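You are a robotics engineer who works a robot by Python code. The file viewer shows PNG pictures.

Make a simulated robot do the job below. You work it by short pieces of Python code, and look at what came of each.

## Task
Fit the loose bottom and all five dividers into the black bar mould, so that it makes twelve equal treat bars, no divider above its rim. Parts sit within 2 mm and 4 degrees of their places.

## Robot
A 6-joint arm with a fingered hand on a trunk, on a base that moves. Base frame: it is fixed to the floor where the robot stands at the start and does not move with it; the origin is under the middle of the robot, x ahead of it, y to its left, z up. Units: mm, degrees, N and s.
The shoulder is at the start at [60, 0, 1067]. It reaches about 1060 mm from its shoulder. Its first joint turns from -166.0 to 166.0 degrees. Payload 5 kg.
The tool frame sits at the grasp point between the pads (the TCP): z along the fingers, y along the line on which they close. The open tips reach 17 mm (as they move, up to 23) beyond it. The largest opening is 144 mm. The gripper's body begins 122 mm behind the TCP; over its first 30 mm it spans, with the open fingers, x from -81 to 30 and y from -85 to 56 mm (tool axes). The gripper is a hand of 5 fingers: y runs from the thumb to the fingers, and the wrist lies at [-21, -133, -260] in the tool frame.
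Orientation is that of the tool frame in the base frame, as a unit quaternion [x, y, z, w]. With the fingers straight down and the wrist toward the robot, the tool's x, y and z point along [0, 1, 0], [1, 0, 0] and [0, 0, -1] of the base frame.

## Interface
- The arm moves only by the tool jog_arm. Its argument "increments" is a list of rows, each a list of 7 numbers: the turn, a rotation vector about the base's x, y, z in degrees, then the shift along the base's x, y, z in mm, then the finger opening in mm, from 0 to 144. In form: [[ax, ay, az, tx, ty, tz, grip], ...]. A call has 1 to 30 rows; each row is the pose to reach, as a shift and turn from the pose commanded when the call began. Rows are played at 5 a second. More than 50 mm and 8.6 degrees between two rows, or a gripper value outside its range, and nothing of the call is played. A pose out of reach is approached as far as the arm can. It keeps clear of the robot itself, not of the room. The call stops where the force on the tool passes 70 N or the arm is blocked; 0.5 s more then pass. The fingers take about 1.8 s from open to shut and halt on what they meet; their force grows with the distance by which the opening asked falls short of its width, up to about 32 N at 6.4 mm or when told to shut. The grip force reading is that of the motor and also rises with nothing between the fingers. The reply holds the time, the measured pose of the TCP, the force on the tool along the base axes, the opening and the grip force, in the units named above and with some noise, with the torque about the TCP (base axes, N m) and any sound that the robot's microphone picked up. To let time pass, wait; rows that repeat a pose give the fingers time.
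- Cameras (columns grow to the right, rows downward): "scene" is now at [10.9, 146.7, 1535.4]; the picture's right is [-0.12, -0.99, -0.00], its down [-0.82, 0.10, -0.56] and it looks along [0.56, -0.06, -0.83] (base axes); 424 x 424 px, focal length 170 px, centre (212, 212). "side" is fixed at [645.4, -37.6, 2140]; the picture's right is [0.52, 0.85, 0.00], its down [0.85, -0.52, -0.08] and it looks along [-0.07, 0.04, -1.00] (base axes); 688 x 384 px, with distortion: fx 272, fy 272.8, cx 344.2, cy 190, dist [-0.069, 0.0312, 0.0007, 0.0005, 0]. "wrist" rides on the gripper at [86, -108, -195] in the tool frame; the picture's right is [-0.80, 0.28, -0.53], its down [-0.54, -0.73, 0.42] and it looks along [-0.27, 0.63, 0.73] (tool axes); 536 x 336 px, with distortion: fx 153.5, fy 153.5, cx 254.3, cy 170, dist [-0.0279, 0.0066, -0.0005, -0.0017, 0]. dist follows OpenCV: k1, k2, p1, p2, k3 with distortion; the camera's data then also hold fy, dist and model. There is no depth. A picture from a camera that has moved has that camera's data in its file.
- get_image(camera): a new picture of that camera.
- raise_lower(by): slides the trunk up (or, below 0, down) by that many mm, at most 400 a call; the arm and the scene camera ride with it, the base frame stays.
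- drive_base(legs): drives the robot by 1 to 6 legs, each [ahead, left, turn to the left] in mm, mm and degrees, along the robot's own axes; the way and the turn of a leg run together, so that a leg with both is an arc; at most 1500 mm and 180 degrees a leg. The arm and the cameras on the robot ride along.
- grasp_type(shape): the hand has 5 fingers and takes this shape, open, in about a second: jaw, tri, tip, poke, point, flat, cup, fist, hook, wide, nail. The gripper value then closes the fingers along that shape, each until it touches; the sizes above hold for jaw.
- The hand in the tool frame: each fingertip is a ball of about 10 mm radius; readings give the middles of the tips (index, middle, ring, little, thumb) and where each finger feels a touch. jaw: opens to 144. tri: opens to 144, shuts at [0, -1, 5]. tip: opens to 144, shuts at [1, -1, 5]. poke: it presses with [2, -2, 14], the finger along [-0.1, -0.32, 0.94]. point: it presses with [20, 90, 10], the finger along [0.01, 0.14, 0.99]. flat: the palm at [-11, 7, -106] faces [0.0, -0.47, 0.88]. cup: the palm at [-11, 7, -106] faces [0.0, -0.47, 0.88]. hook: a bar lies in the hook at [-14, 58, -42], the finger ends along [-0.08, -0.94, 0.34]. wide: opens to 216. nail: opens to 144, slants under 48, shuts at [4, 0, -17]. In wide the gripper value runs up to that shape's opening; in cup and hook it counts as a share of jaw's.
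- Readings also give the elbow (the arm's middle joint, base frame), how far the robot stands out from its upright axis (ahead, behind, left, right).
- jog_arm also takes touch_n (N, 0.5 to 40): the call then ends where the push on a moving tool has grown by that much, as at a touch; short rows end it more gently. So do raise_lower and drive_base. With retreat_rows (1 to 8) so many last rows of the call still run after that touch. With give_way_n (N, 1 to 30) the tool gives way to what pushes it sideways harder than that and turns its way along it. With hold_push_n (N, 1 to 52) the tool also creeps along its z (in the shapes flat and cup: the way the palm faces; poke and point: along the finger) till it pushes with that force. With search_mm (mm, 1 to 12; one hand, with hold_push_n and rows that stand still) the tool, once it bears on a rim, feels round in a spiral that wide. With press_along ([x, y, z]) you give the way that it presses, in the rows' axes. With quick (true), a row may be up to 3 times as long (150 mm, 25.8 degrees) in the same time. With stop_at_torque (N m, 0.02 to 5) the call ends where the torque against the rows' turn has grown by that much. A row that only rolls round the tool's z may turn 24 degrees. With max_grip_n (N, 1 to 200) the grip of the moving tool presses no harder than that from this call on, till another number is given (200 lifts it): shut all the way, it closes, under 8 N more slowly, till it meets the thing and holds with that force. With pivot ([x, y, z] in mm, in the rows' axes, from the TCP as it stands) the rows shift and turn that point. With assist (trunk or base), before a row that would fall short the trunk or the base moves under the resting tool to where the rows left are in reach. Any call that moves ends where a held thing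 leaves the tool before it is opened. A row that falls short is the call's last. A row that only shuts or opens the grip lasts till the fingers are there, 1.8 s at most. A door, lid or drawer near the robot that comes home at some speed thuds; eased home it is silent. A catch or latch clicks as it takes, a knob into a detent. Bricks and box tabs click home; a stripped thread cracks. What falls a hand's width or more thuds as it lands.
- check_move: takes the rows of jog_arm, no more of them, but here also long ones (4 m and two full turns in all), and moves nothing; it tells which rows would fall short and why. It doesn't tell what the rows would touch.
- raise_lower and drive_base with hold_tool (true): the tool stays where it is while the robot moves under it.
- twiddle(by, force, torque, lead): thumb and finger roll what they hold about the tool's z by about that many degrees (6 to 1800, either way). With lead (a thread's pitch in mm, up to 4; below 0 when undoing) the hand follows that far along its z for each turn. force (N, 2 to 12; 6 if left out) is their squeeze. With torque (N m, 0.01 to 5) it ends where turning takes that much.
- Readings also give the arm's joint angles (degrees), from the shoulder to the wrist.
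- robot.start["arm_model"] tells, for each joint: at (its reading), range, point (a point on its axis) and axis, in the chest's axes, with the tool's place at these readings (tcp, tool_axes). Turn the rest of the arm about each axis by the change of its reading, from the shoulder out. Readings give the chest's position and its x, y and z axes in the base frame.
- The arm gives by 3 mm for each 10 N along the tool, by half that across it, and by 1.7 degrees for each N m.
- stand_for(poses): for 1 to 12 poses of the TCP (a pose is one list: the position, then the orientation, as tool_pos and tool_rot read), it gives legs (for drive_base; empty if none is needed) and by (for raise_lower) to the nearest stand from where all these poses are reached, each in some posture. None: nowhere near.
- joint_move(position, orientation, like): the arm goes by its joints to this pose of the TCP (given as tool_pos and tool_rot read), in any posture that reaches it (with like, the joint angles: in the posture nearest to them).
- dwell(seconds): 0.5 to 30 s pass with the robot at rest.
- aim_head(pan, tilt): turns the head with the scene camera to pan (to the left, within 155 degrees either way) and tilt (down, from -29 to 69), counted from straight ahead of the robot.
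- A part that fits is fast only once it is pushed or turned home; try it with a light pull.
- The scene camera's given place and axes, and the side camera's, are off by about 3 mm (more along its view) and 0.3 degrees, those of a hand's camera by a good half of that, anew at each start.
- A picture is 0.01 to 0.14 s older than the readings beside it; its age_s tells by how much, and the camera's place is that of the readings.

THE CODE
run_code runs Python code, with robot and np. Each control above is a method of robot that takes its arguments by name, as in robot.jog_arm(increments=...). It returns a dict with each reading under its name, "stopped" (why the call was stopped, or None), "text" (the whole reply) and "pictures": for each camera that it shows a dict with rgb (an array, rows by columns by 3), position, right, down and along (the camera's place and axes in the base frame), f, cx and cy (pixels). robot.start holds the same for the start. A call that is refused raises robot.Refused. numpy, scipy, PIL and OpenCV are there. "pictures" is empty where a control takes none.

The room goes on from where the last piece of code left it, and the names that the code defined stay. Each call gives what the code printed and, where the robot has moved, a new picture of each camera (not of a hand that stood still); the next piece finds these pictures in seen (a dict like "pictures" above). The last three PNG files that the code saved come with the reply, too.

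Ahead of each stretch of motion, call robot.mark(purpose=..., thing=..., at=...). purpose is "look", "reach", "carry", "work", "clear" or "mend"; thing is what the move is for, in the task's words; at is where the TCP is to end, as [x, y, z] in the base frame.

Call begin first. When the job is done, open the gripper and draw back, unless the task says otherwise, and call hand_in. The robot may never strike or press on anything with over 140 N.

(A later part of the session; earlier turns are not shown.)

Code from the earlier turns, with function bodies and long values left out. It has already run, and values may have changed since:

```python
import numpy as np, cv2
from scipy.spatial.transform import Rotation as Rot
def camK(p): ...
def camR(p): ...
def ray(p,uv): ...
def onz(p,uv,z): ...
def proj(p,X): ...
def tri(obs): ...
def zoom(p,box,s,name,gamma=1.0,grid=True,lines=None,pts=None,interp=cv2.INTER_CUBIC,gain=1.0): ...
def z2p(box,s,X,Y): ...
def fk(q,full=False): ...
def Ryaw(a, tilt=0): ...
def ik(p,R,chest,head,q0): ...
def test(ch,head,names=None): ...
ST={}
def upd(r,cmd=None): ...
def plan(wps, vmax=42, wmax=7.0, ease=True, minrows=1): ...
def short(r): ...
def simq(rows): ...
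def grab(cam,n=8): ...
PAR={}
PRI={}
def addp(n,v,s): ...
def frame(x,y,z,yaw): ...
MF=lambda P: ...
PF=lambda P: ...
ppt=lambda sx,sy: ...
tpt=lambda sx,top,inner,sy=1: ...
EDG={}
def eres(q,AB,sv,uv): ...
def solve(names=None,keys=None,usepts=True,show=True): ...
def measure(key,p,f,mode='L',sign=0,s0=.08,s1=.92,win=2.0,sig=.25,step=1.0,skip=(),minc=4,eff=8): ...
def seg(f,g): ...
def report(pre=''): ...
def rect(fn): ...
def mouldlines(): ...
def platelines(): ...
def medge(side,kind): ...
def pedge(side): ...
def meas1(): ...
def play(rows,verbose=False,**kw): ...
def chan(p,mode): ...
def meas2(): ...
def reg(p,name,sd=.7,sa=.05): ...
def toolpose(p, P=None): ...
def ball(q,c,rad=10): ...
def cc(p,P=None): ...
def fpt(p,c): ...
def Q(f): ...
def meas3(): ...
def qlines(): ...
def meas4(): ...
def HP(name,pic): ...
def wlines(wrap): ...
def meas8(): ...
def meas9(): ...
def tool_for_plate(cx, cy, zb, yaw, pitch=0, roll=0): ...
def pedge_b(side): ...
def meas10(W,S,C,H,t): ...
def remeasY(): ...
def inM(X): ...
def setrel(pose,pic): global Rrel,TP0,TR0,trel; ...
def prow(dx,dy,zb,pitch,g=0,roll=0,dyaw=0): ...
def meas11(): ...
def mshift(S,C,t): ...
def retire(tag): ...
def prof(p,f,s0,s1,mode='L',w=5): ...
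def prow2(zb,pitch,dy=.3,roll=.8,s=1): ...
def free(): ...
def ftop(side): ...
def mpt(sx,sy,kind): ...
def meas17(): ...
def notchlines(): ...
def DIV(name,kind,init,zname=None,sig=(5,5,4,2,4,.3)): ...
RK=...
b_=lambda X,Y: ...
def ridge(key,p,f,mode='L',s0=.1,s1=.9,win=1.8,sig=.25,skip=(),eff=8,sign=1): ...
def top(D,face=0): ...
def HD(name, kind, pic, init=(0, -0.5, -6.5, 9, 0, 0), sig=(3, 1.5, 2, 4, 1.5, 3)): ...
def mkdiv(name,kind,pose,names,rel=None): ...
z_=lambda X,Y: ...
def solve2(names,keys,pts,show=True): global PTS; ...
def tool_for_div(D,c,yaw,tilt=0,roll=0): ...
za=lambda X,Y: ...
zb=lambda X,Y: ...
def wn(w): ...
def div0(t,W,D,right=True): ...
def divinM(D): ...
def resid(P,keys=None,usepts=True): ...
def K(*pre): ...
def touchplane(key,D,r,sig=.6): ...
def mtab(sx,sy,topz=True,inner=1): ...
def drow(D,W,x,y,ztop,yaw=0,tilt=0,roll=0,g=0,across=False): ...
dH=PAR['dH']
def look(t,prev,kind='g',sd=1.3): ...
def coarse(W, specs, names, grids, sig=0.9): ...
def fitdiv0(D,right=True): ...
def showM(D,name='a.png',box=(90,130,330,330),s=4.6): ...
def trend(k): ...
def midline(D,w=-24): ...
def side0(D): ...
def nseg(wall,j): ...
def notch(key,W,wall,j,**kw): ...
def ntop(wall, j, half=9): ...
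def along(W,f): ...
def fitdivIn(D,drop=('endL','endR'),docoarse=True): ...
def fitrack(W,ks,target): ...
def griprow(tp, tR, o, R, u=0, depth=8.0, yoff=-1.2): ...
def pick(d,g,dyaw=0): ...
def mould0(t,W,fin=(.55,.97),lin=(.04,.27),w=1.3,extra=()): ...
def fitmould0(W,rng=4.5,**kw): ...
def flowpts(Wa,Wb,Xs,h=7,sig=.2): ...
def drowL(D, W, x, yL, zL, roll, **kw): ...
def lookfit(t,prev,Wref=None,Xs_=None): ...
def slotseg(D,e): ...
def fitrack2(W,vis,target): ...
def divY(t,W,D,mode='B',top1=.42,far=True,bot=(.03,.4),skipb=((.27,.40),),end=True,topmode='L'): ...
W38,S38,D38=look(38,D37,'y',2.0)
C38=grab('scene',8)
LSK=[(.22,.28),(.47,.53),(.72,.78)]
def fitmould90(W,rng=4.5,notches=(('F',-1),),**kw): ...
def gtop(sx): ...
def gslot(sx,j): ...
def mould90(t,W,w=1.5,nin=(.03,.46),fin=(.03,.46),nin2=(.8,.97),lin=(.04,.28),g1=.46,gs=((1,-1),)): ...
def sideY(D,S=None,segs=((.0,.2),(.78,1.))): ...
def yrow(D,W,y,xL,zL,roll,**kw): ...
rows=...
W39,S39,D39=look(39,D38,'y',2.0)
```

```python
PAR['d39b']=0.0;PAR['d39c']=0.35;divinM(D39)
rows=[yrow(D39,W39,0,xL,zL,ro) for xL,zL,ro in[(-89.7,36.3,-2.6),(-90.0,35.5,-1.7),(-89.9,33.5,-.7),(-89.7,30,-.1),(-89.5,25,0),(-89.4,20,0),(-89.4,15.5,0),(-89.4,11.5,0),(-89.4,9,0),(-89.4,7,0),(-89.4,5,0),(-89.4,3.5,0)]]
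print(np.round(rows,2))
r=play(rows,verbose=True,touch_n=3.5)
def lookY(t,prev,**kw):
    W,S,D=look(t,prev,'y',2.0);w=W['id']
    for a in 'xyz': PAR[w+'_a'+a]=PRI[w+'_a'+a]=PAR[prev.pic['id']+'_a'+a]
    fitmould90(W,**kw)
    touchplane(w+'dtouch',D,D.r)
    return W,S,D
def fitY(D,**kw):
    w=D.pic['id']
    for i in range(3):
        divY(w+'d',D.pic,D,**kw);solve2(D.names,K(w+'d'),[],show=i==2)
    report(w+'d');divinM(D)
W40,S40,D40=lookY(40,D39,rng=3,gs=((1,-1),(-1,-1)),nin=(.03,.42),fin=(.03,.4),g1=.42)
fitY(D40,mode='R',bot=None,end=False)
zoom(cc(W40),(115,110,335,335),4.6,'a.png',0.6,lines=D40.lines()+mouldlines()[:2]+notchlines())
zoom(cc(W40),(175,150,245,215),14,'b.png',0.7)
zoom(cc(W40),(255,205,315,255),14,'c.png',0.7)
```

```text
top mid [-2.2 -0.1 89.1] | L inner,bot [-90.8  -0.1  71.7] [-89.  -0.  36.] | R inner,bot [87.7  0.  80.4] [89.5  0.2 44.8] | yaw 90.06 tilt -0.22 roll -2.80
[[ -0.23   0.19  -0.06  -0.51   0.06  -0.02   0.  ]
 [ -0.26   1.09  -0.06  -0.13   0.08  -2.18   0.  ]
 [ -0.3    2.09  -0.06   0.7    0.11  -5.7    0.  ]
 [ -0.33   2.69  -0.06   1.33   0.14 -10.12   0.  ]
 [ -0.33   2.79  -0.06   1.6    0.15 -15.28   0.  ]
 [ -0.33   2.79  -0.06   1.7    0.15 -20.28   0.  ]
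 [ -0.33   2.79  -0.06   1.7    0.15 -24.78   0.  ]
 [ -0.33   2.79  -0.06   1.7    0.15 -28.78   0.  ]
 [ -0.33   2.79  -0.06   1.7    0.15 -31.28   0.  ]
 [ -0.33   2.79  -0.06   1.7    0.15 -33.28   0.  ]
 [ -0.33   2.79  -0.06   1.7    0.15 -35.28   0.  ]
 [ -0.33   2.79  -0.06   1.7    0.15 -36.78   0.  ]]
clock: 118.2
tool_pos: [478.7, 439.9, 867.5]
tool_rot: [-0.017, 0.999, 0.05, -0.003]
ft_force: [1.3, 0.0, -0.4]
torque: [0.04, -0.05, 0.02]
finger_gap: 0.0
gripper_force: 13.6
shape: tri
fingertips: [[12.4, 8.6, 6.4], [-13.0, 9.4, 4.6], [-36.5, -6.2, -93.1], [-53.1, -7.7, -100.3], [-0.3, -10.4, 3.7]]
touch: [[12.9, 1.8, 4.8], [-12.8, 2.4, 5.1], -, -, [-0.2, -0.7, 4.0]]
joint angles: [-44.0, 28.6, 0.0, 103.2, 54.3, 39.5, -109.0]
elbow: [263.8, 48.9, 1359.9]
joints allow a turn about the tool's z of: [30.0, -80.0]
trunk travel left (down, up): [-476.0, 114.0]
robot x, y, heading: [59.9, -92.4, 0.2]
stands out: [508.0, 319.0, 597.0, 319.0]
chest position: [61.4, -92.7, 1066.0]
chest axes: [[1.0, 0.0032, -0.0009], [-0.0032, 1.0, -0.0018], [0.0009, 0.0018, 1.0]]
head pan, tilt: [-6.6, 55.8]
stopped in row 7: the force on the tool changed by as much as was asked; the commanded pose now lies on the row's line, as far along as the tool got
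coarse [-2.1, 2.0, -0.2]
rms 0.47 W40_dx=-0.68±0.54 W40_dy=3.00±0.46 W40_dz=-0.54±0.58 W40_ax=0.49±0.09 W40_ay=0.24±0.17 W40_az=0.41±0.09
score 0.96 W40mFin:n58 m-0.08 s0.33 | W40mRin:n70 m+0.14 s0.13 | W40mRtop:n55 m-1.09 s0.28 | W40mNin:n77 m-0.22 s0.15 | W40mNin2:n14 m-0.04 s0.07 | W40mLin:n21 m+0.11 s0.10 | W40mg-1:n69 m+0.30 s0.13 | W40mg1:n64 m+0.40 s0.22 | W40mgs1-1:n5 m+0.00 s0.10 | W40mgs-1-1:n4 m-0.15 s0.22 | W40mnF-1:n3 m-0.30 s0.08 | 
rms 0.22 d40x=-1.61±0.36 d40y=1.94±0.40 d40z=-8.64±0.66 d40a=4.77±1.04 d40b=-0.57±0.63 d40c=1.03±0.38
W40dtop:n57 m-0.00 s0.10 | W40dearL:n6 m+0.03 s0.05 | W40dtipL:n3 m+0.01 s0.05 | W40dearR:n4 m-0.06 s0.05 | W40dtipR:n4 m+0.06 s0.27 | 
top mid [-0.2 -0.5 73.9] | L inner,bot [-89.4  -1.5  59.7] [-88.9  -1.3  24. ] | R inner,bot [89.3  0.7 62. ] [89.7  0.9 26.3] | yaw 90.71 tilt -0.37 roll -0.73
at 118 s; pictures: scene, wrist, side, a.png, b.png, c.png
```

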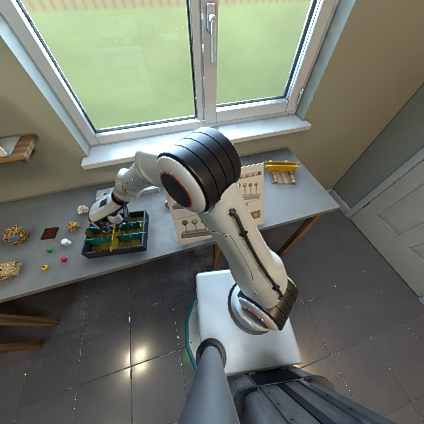

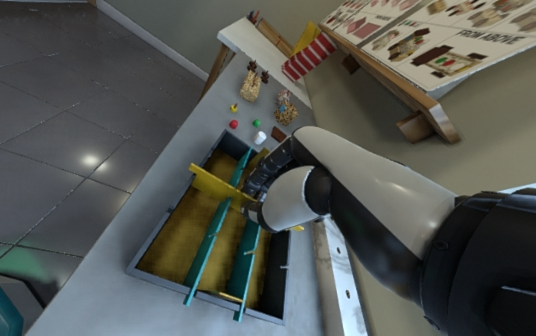

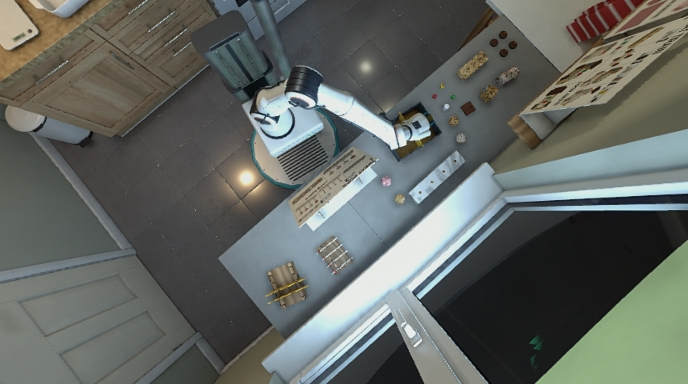

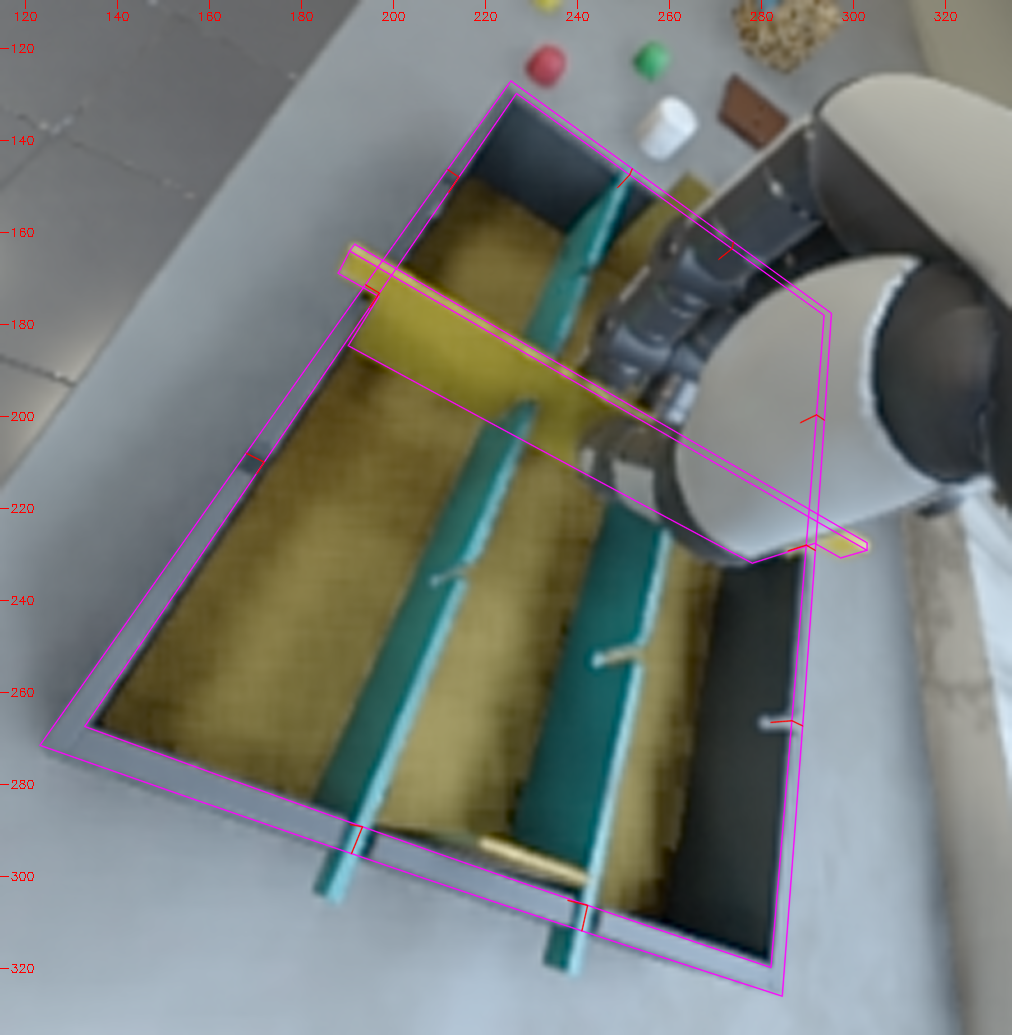

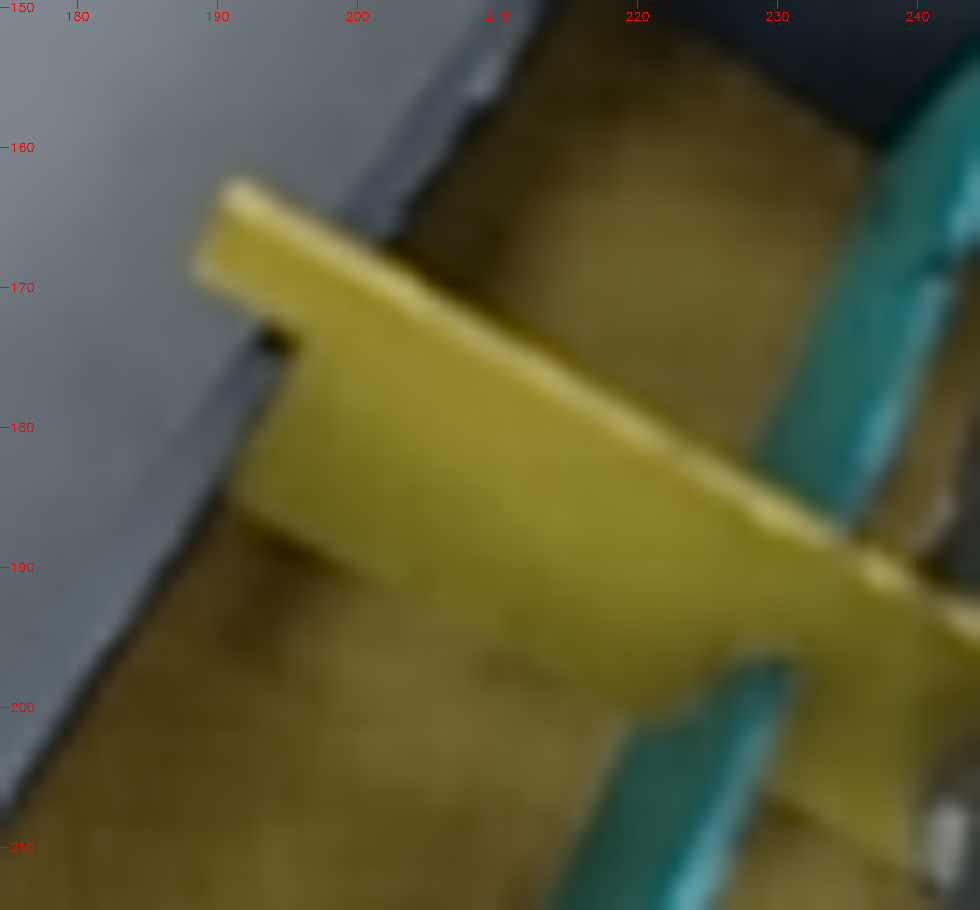

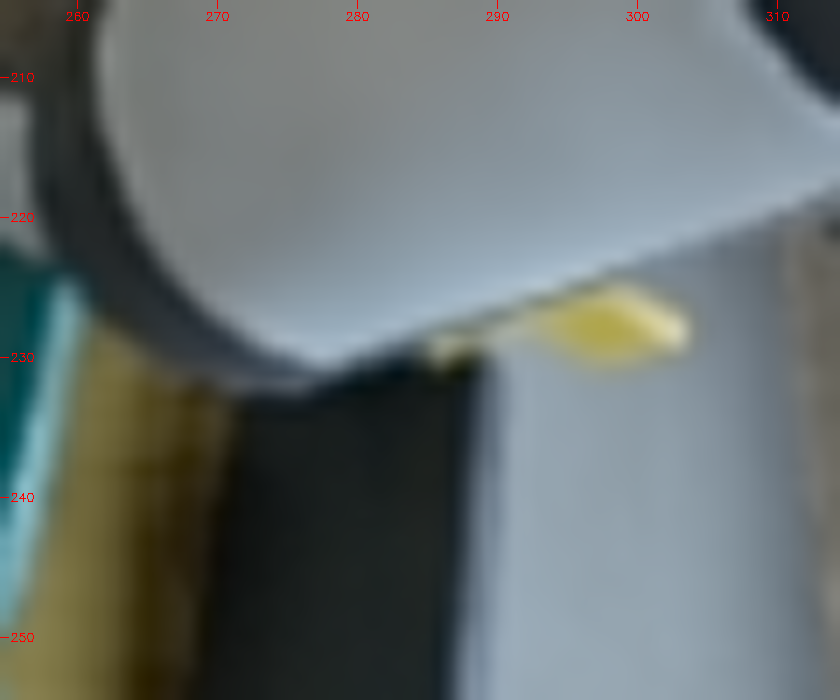

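```python
rows=[[0,0,-.3*s,.5*s,.35*s,dz,0] for s,dz in[(.7,-1.5),(1,-5),(1,-9),(1,-12.5),(1,-15),(1,-17),(1,-19),(1,-20.5)]]
r=play(rows,verbose=True,touch_n=6)
W41,S41,D41=lookY(41,D40,rng=3,gs=((1,-1),(-1,-1)),nin=(.03,.42),fin=(.03,.4),g1=.42)
fitY(D41,mode='R',bot=None,end=False,far=False)
zoom(cc(W41),(115,100,335,335),4.4,'a.png',0.6,lines=D41.lines()+mouldlines()[:2]+notchlines())
zoom(cc(W41),(175,150,245,215),14,'b.png',0.7)
zoom(cc(W41),(265,200,325,250),14,'c.png',0.7)
```

```text
clock: 120.1
tool_pos: [477.5, 439.6, 848.5]
tool_rot: [-0.012, 0.999, 0.05, -0.006]
ft_force: [0.0, 1.3, 2.4]
torque: [-0.02, 0.03, -0.01]
finger_gap: 0.0
gripper_force: 13.9
shape: tri
fingertips: [[12.4, 8.6, 6.4], [-13.0, 9.4, 4.6], [-36.5, -6.2, -93.1], [-53.1, -7.7, -100.3], [-0.3, -10.4, 3.7]]
touch: [[12.0, 2.1, 5.0], [-13.5, 1.8, 3.6], -, -, [-0.1, -1.2, 4.4]]
joint angles: [-44.0, 30.8, 0.0, 103.2, 57.5, 38.6, -111.8]
elbow: [272.6, 55.4, 1351.0]
joints allow a turn about the tool's z of: [40.0, -80.0]
trunk travel left (down, up): [-476.0, 114.0]
robot x, y, heading: [59.9, -92.4, 0.2]
stands out: [509.0, 319.0, 598.0, 319.0]
chest position: [61.2, -92.8, 1066.1]
chest axes: [[1.0, 0.0031, -0.0007], [-0.0031, 1.0, -0.0016], [0.0007, 0.0016, 1.0]]
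head pan, tilt: [-6.6, 55.8]
coarse [-1.4, 2.6, 1.8]
rms 0.5 W41_dx=-1.07±0.40 W41_dy=3.18±0.35 W41_dz=0.83±0.46 W41_ax=0.62±0.08 W41_ay=0.19±0.13 W41_az=0.32±0.08
score 0.97 W41mFin:n62 m-0.14 s0.42 | W41mRin:n75 m+0.11 s0.13 | W41mRtop:n88 m-1.05 s0.24 | W41mNin:n82 m-0.29 s0.19 | W41mNin2:n14 m-0.20 s0.14 | W41mLin:n22 m+0.15 s0.08 | W41mg-1:n73 m+0.40 s0.14 | W41mg1:n65 m+0.30 s0.38 | W41mgs1-1:n5 m+0.10 s0.13 | W41mgs-1-1:n4 m-0.70 s0.19 | W41mnF-1:n3 m-0.38 s0.05 | 
rms 0.55 d41x=-1.22±0.94 d41y=1.84±0.41 d41z=-8.85±0.74 d41a=5.76±1.49 d41b=-1.16±2.34 d41c=-0.01±1.67
W41dtop:n57 m-0.00 s0.15 | W41dearL:n4 m-0.03 s0.17 | W41dtipL:n2 m-0.03 s0.82 | 
top mid [-0.2 -0.  55.2] | L inner,bot [-89.3   0.9  40.7] [-88.7   0.5   5. ] | R inner,bot [89.3 -1.2 43.7] [89.9 -1.6  8. ] | yaw 89.30 tilt 0.59 roll -0.96
at 120 s; pictures: scene, wrist, side, a.png, b.png, c.png
```

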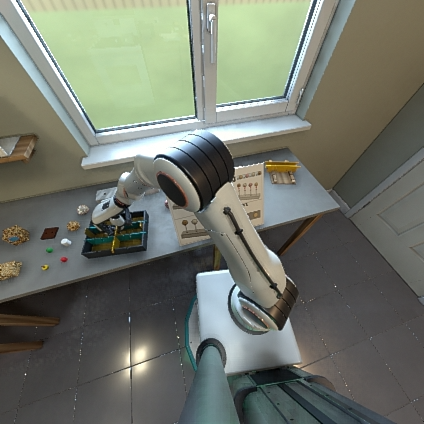

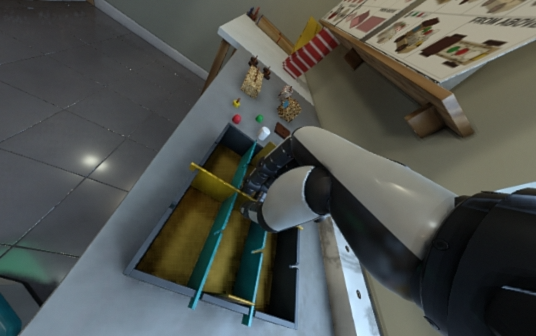

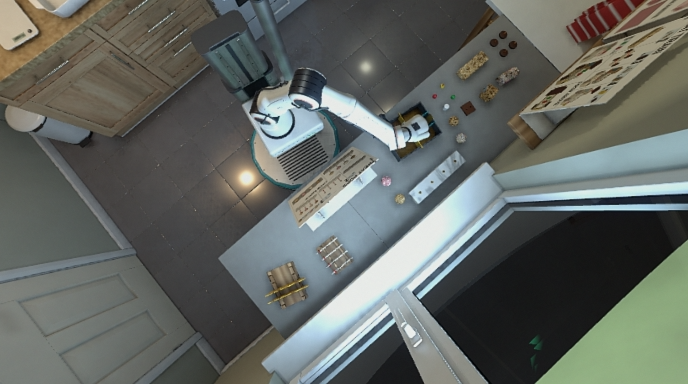

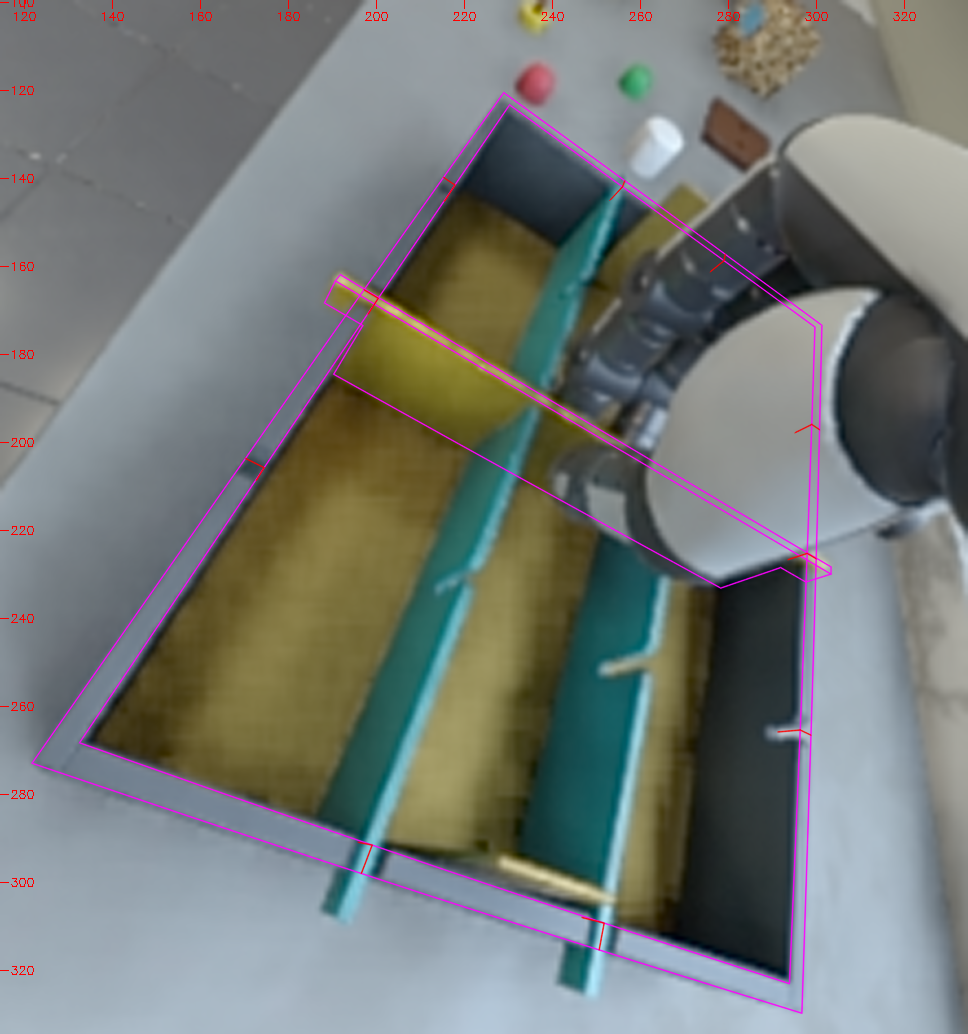

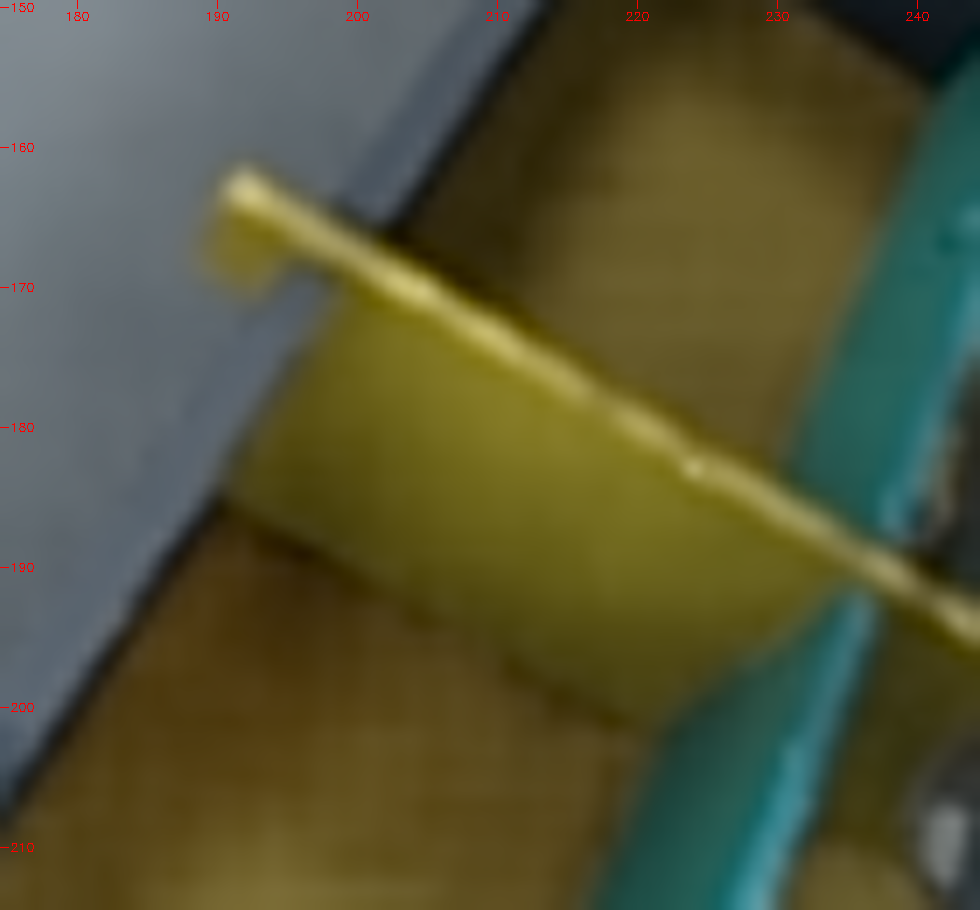

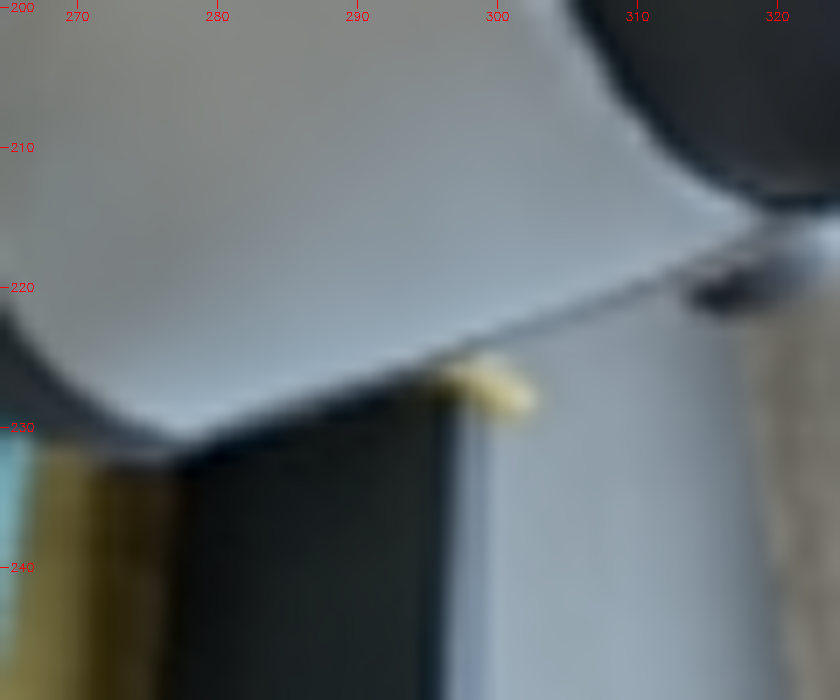

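```python
tp,tR=toolpose(W41);q=cc(W41)
def tl(X): return tp+np.array(X,float)@tR.T
def ontool(u,x):
    a=onz(q,np.array([u],float),900)[0] if np.ndim(onz(q,np.array([u],float),900))>1 else onz(q,np.array([u],float),900)
    c=(q['position']-tp)@tR;d=(a-q['position'])@tR;return c+d*(x-c[0])/d[0]
L=[]
for sh,col in((60,(255,0,0)),(-60,(0,255,0))):
    for sy in(1,-1):
        if sy*sh>0:
            X=MF(PAR)([[-13,sy*115.5-sh,56],[-13,sy*115.5-sh,83],[13,sy*115.5-sh,83],[13,sy*115.5-sh,56]]);L.append((X,col));print(sh,((X-tp)@tR).round(1))
for z in(-20,-40,-60): L.append((tl([[12,y,z] for y in(20,40,60,80)]),(255,255,0)))
for y in(20,40,60,80): L.append((tl([[12,y,z] for z in(0,-60)]),(255,255,0)))
for z in(-20,-40,-60): L.append((tl([[0,y,z] for y in(-20,-60)]),(0,255,255)))
for y in(-20,-40,-60): L.append((tl([[0,y,z] for z in(0,-60)]),(0,255,255)))
zoom(q,(225,115,345,250),8,'a.png',0.6,lines=L)
C41=grab('scene',12)
zoom(cc(C41),(70,150,190,265),9,'b.png',0.6,lines=L[:2])
zoom(cc(S41),(340,85,450,185),9,'c.png',0.6,lines=[np.array([[536,188,1072],[607,-222,1072]])],pts=tl([[-21,-133,-260],[86,-108,-195]]))
print(tl([[-21,-133,-260],[86,-108,-195]]).round())
```

```text
60 [[ 12.2  57.   -4.6]
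 [ 12.3  59.5 -31.5]
 [-13.7  59.8 -31.5]
 [-13.8  57.4  -4.6]]
-60 [[ 10.9 -53.5 -14.6]
 [ 11.  -51.1 -41.5]
 [-15.  -50.7 -41.5]
 [-15.1 -53.2 -14.6]]
[[ 502.  285. 1094.]
 [ 394.  313. 1032.]]
at 120 s; pictures: a.png, b.png, c.png
```

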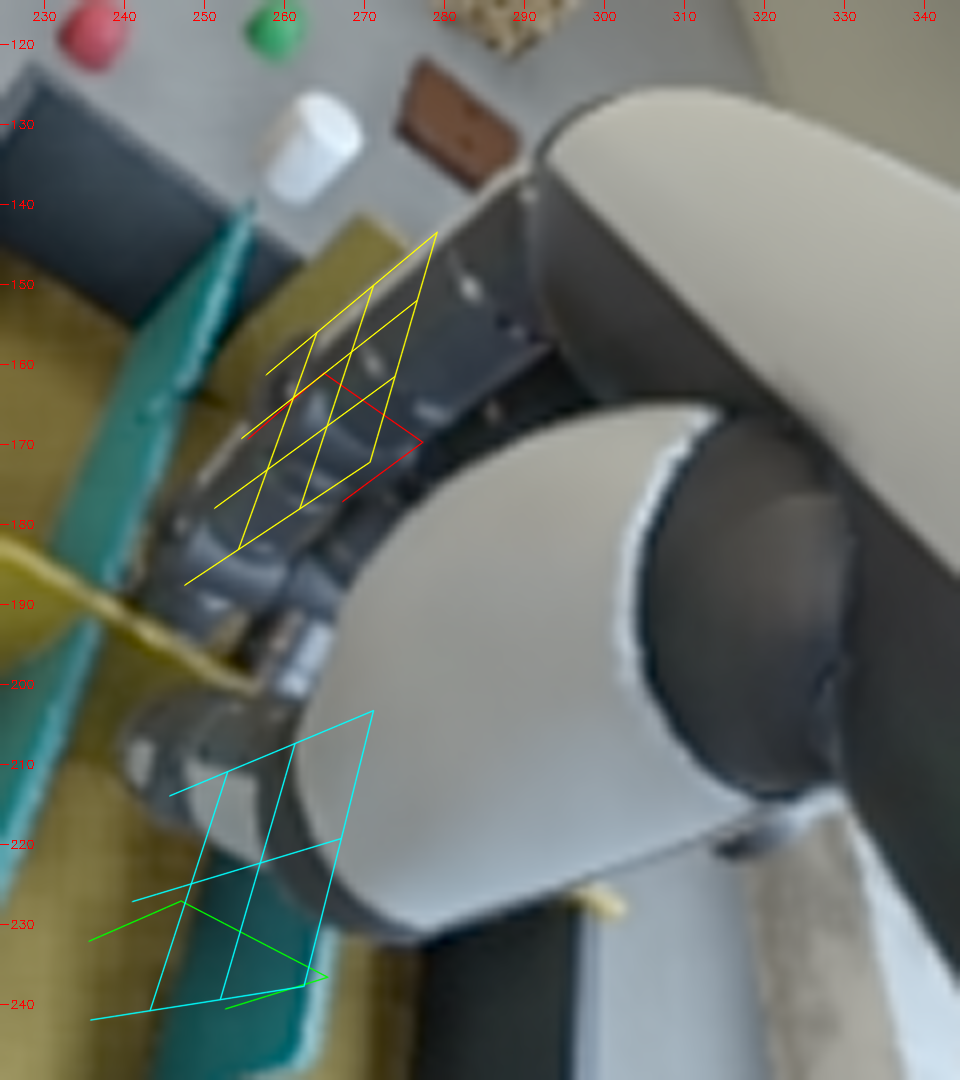

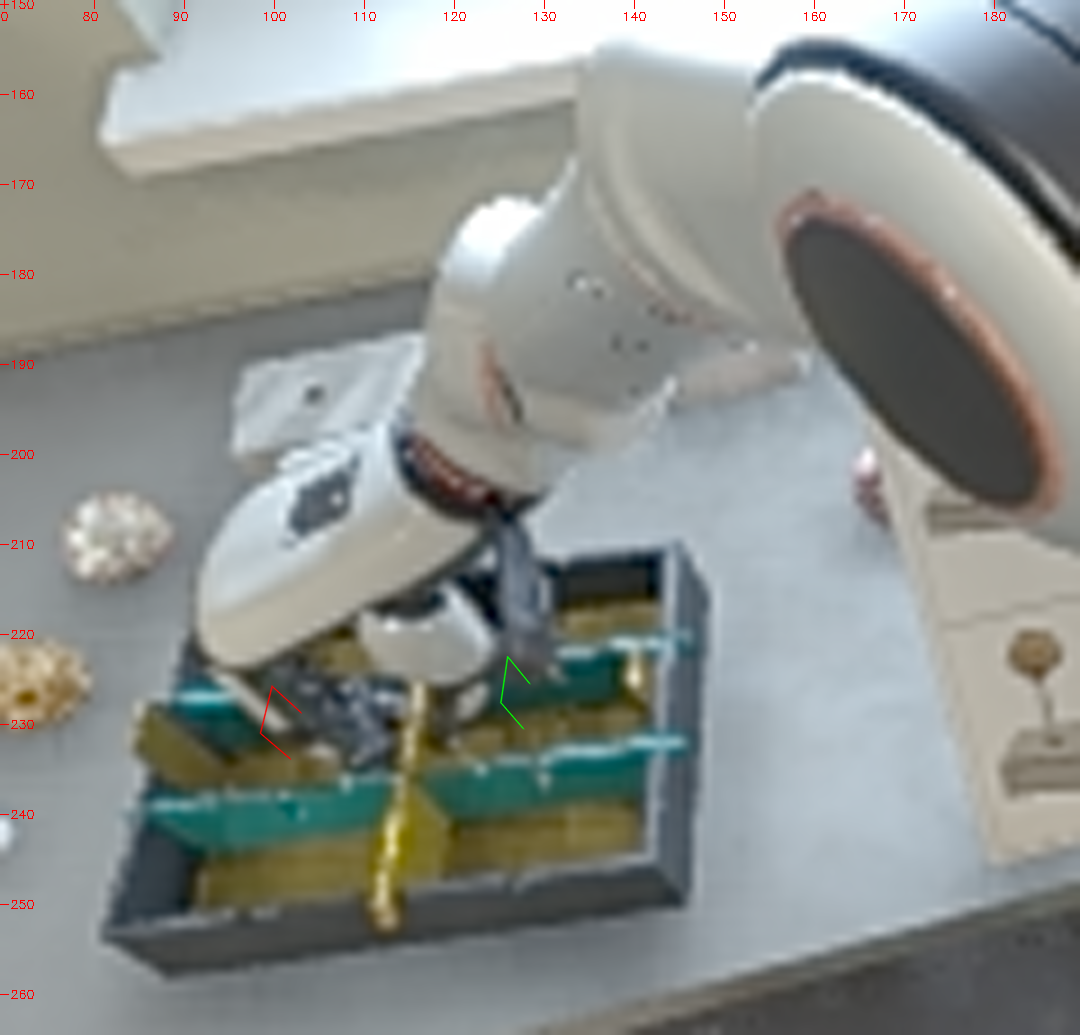

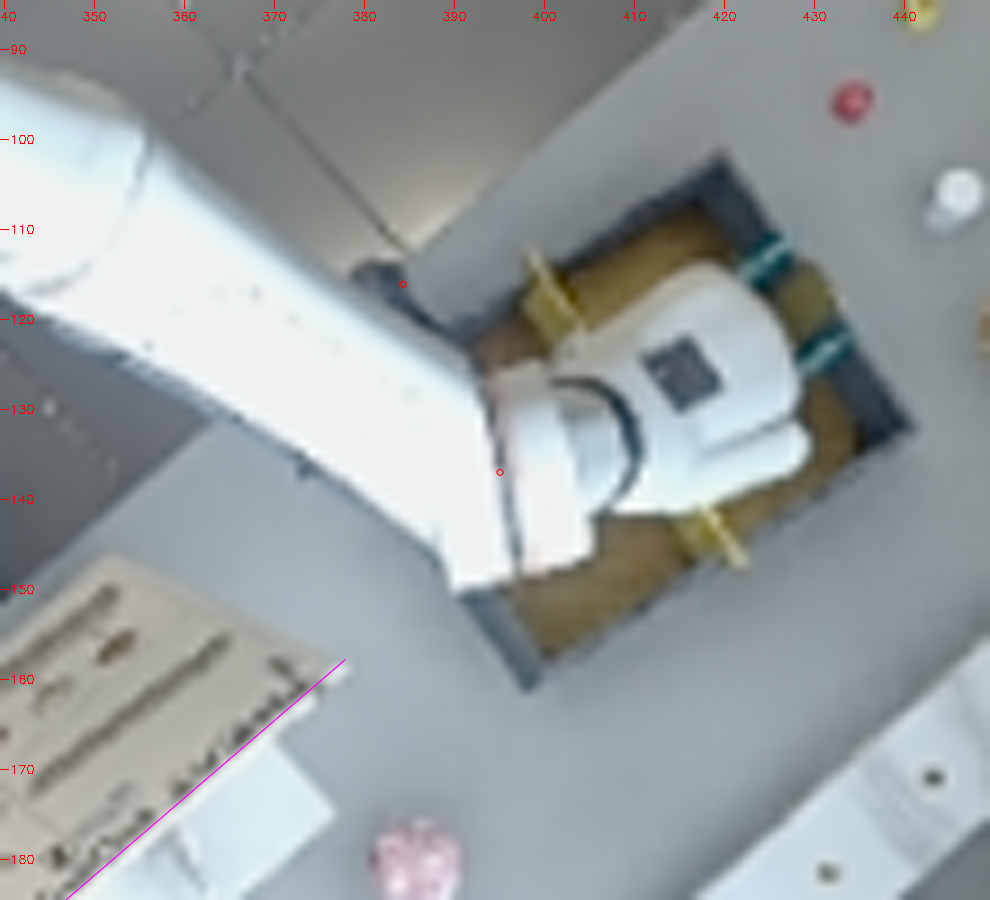

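```python
def Rlean(yaw,tilt,lean): return Rot.from_rotvec(-lean*Ryaw(yaw)[:,1],degrees=True).as_matrix()@Ryaw(yaw,tilt)
x,y=846.5,-460.5;Rr=Rlean(-7.1,-4.5,12);p0=ST['cp'].copy();print(Rr.round(3))
ph=np.array([x-1,y-1.7,888])
rows=plan([(p0+[0,0,35],ST['cR'],16),((505,375,1060),Ryaw(84,-6),14),((590,140,1130),Rlean(62,-6,3),14),((705,-190,1125),Rlean(28,-6,6),14),((x-55,-405,1025),Rlean(2,-5,11),14),((x-14,y-1,930),Rr,14),(ph,Rr,14)],vmax=49.5)
rows[:,6]=np.maximum(rows[:,6],14); rows[:2,6]=16
print(len(rows)); print(rows[:3].round(1))
print(robot.check_move(increments=rows.round(3).tolist())['text'])
for a in simq(rows)[::2]: print(a)
print(simq(rows)[-1])
```

```text
[[ 0.121  0.991  0.052]
 [ 0.971 -0.107 -0.215]
 [-0.208  0.077 -0.975]]
28
[[  0.    0.    0.    0.    0.   23.9  16. ]
 [  0.   -0.   -0.3   1.   -2.2  64.4  16. ]
 [  0.1  -0.1  -1.5   5.4 -12.4 110.9  15.4]]
every row is in reach
fingertips at the last pose, as now bent (base frame): [[857.0, -452.0, 879.0], [854.0, -476.0, 885.0], [830.0, -475.0, 984.0], [826.0, -490.0, 994.0], [836.0, -461.0, 882.0]]
([478.0, 440.0, 872.0], [-44.0, 28.0, 0.0, 103.0, 53.0, 40.0, -107.0], np.float64(0.0))
([483.0, 427.0, 959.0], [-43.0, 20.0, 0.0, 102.0, 41.0, 46.0, -95.0], np.float64(0.0))
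([499.0, 388.0, 1045.0], [-39.0, 11.0, 0.0, 101.0, 31.0, 52.0, -86.0], np.float64(0.0))
([528.0, 314.0, 1095.0], [-32.0, 3.0, 0.0, 103.0, 26.0, 56.0, -82.0], np.float64(0.0))
([559.0, 227.0, 1120.0], [-22.0, -3.0, 0.0, 106.0, 23.0, 59.0, -83.0], np.float64(0.0))
([591.0, 137.0, 1130.0], [-12.0, -6.0, 0.0, 108.0, 22.0, 61.0, -85.0], np.float64(0.0))
([622.0, 47.0, 1130.0], [-1.0, -6.0, 0.0, 108.0, 23.0, 62.0, -87.0], np.float64(0.0))
([653.0, -44.0, 1129.0], [9.0, -4.0, 0.0, 106.0, 23.0, 62.0, -88.0], np.float64(0.0))
([684.0, -134.0, 1127.0], [17.0, 0.0, 0.0, 102.0, 22.0, 60.0, -87.0], np.float64(0.0))
([717.0, -223.0, 1121.0], [23.0, 6.0, 0.0, 96.0, 21.0, 57.0, -82.0], np.float64(0.0))
([748.0, -308.0, 1091.0], [27.0, 14.0, 0.0, 91.0, 20.0, 49.0, -76.0], np.float64(0.0))
([780.0, -384.0, 1043.0], [29.0, 23.0, 0.0, 85.0, 17.0, 40.0, -66.0], np.float64(0.0))
([814.0, -445.0, 978.0], [30.0, 34.0, 0.0, 78.0, 11.0, 32.0, -52.0], np.float64(0.0))
([841.0, -462.0, 904.0], [29.0, 43.0, 0.0, 73.0, 10.0, 25.0, -46.0], np.float64(0.0))
([846.0, -462.0, 888.0], [29.0, 45.0, 0.0, 73.0, 11.0, 24.0, -46.0], np.float64(0.0))
at 120 s; pictures: scene, wrist, side
```

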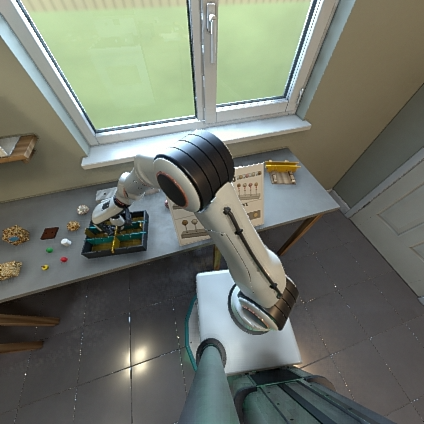

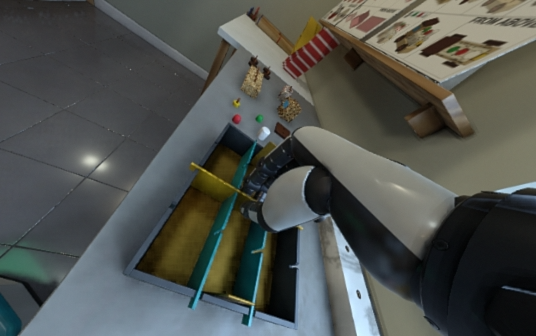

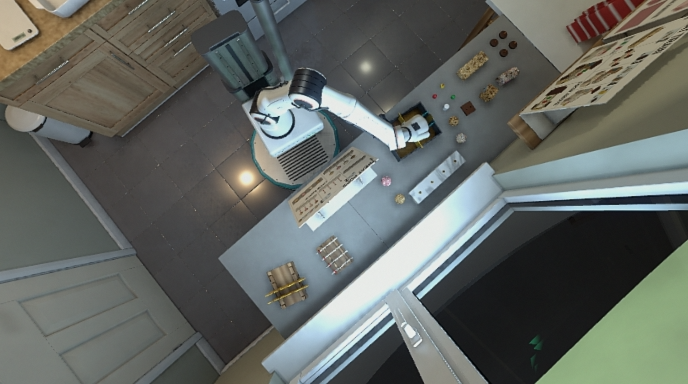

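```python
robot.mark(purpose="clear",thing="first yellow divider",at=list((p0+[0,0,35]).round(1)))
r=play([[0,0,0,0,0,0,16]])
robot.mark(purpose="reach",thing="second yellow divider",at=[x,y-1.7,850])
r=play([[0,0,0,0,0,8,16]]+rows.tolist())
W42=grab('wrist',16);reg(W42,'W42',1.5)
S42=grab('side',12);C42=grab('scene',12)
zoom(cc(W42),(150,110,330,270),6,'a.png',0.7,lines=sum([RK[k].lines() for k in('y2','y3')],[]))
zoom(cc(S42),(370,95,450,170),12,'b.png',0.6,lines=mouldlines()[:1]+notchlines())
zoom(cc(C42),(75,200,155,265),12,'c.png',0.6)
```

```text
t 121.6 stop: None | pos [478.2, 440.8, 847.1] yaw 91.35 z [-0.0112  0.0997 -0.995 ] | F [0.1, 1.4, 0.4] T [0.01, -0.02, -0.03] | gap 17.0 gf 0.1
t 128.4 stop: None | pos [848.1, -463.1, 887.7] yaw -5.82 z [ 0.0528 -0.2168 -0.9748] | F [0.3, 0.4, 0.4] T [-0.01, 0.01, -0.01] | gap 12.6 gf 0.0
at 128 s; pictures: scene, wrist, side, a.png, b.png, c.png
```

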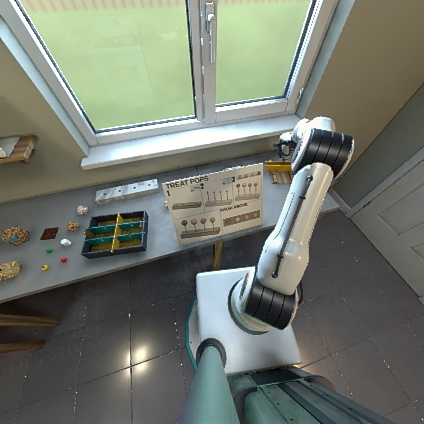

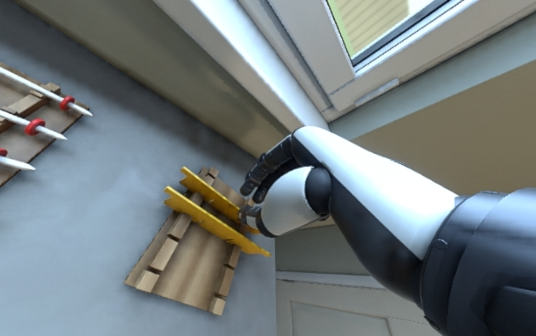

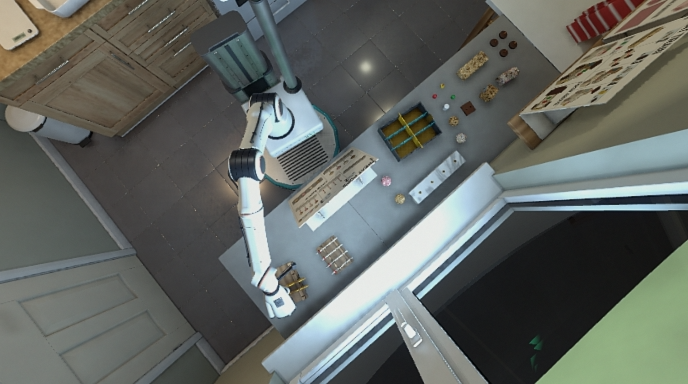

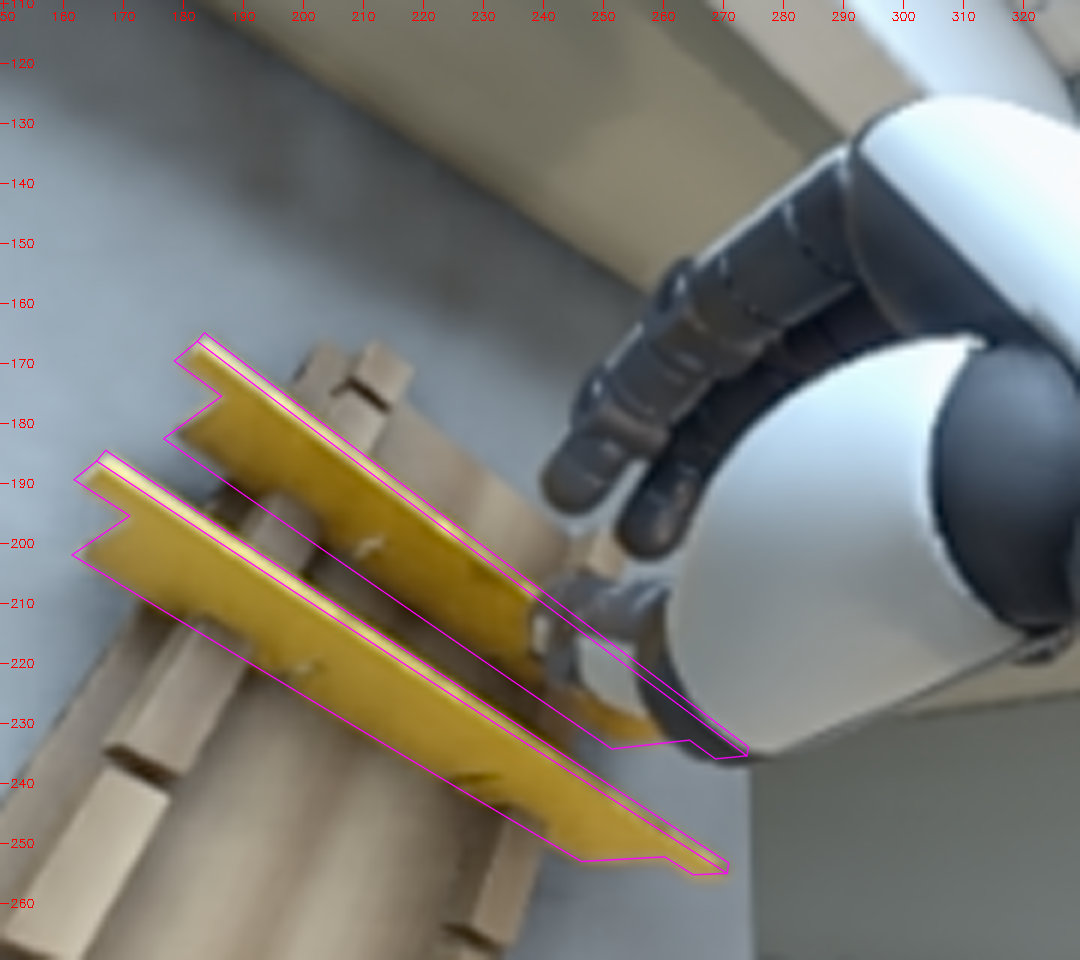

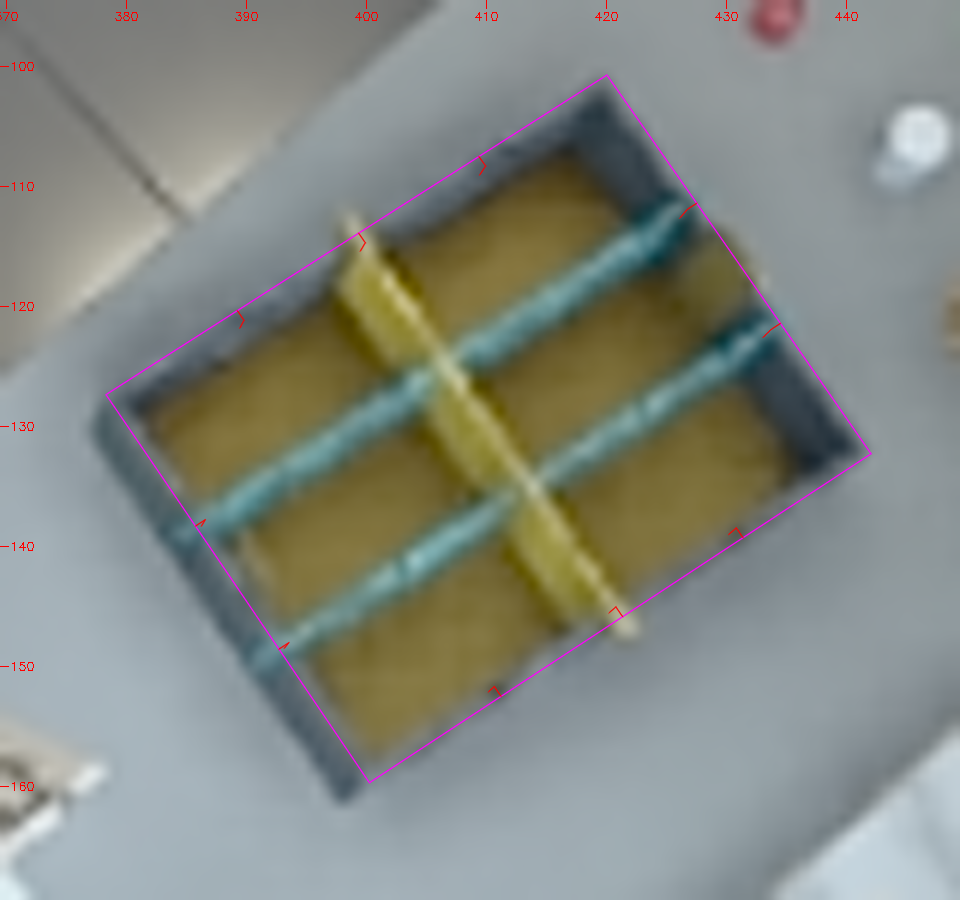

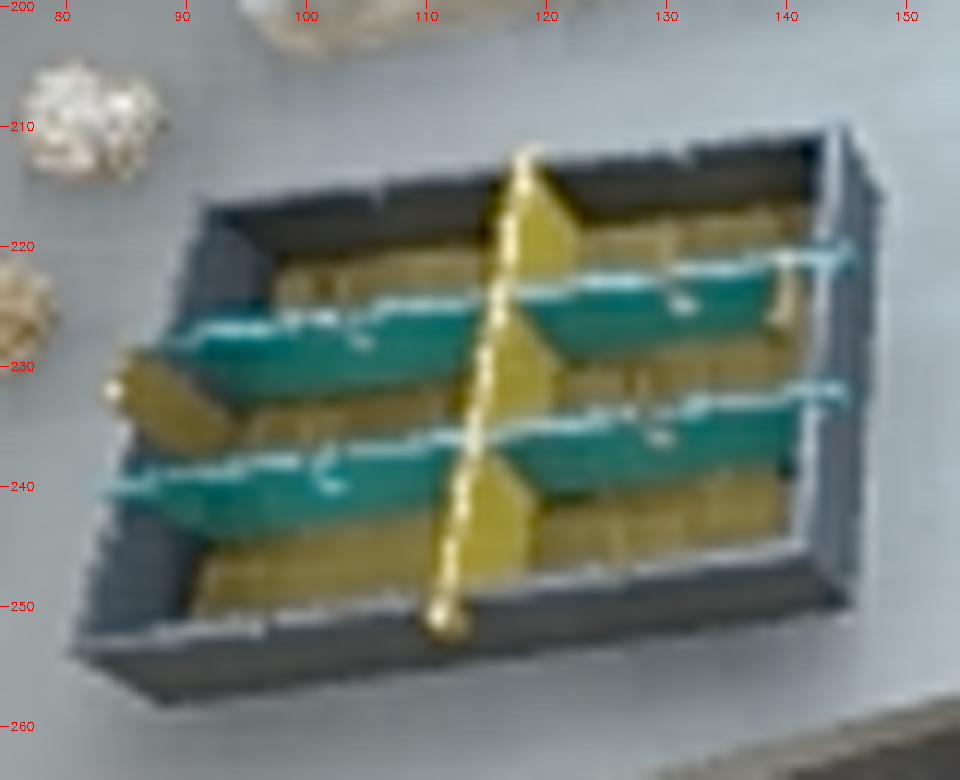

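```python
PAR['ry3_x']=846.0
tp,tR,o,R=fitrack2(W42,{'y2':(.85,1),'y3':(.5,1)},'y3')
print('normal in tool frame',(R[:,0]@tR).round(3),'long axis',(R[:,1]@tR).round(3))
d=griprow(tp,tR,o,R,-1.7,8,yoff=-.8);print(d.round(1))
```

```text
rms 0.55 W42_dx=0.89±0.77 W42_dy=0.64±0.70 W42_dz=0.35±0.73 W42_ax=-0.00±0.05 W42_ay=-0.01±0.05 W42_az=0.01±0.05 ry2_x=810.00±0.68 ry2_y=-456.12±0.68 ry2_yaw=-7.36±0.14 ry2_tilt=0.78±0.34 ry3_x=845.53±0.70 ry3_y=-460.50±0.67 ry3_yaw=-7.05±0.21 ry3_tilt=-3.77±0.37
W42ry2:n106 m+0.10 s0.38 | W42ay2:n6 m-0.00 s0.15 | W42ty2:n3 m+0.61 s0.02 | W42ey2:n5 m-0.48 s0.28 | W42by2:n8 m-0.07 s0.21 | W42ry3:n61 m+0.00 s0.06 | W42ay3:n5 m+0.00 s0.05 | W42ty3:n3 m-0.11 s0.52 | W42ey3:n5 m+0.00 s0.12 | W42by3:n7 m+0.06 s0.06 | 
tool [ 847.3 -462.2  887.9] divider [ 845.5 -460.5  857.9] yaw diff -1.16
normal in tool frame [-0.018  1.     0.015] long axis [ 0.977  0.02  -0.213]
[ -0.6   0.8 -38.1]
at 128 s; pictures: none, as the robot has not moved
```

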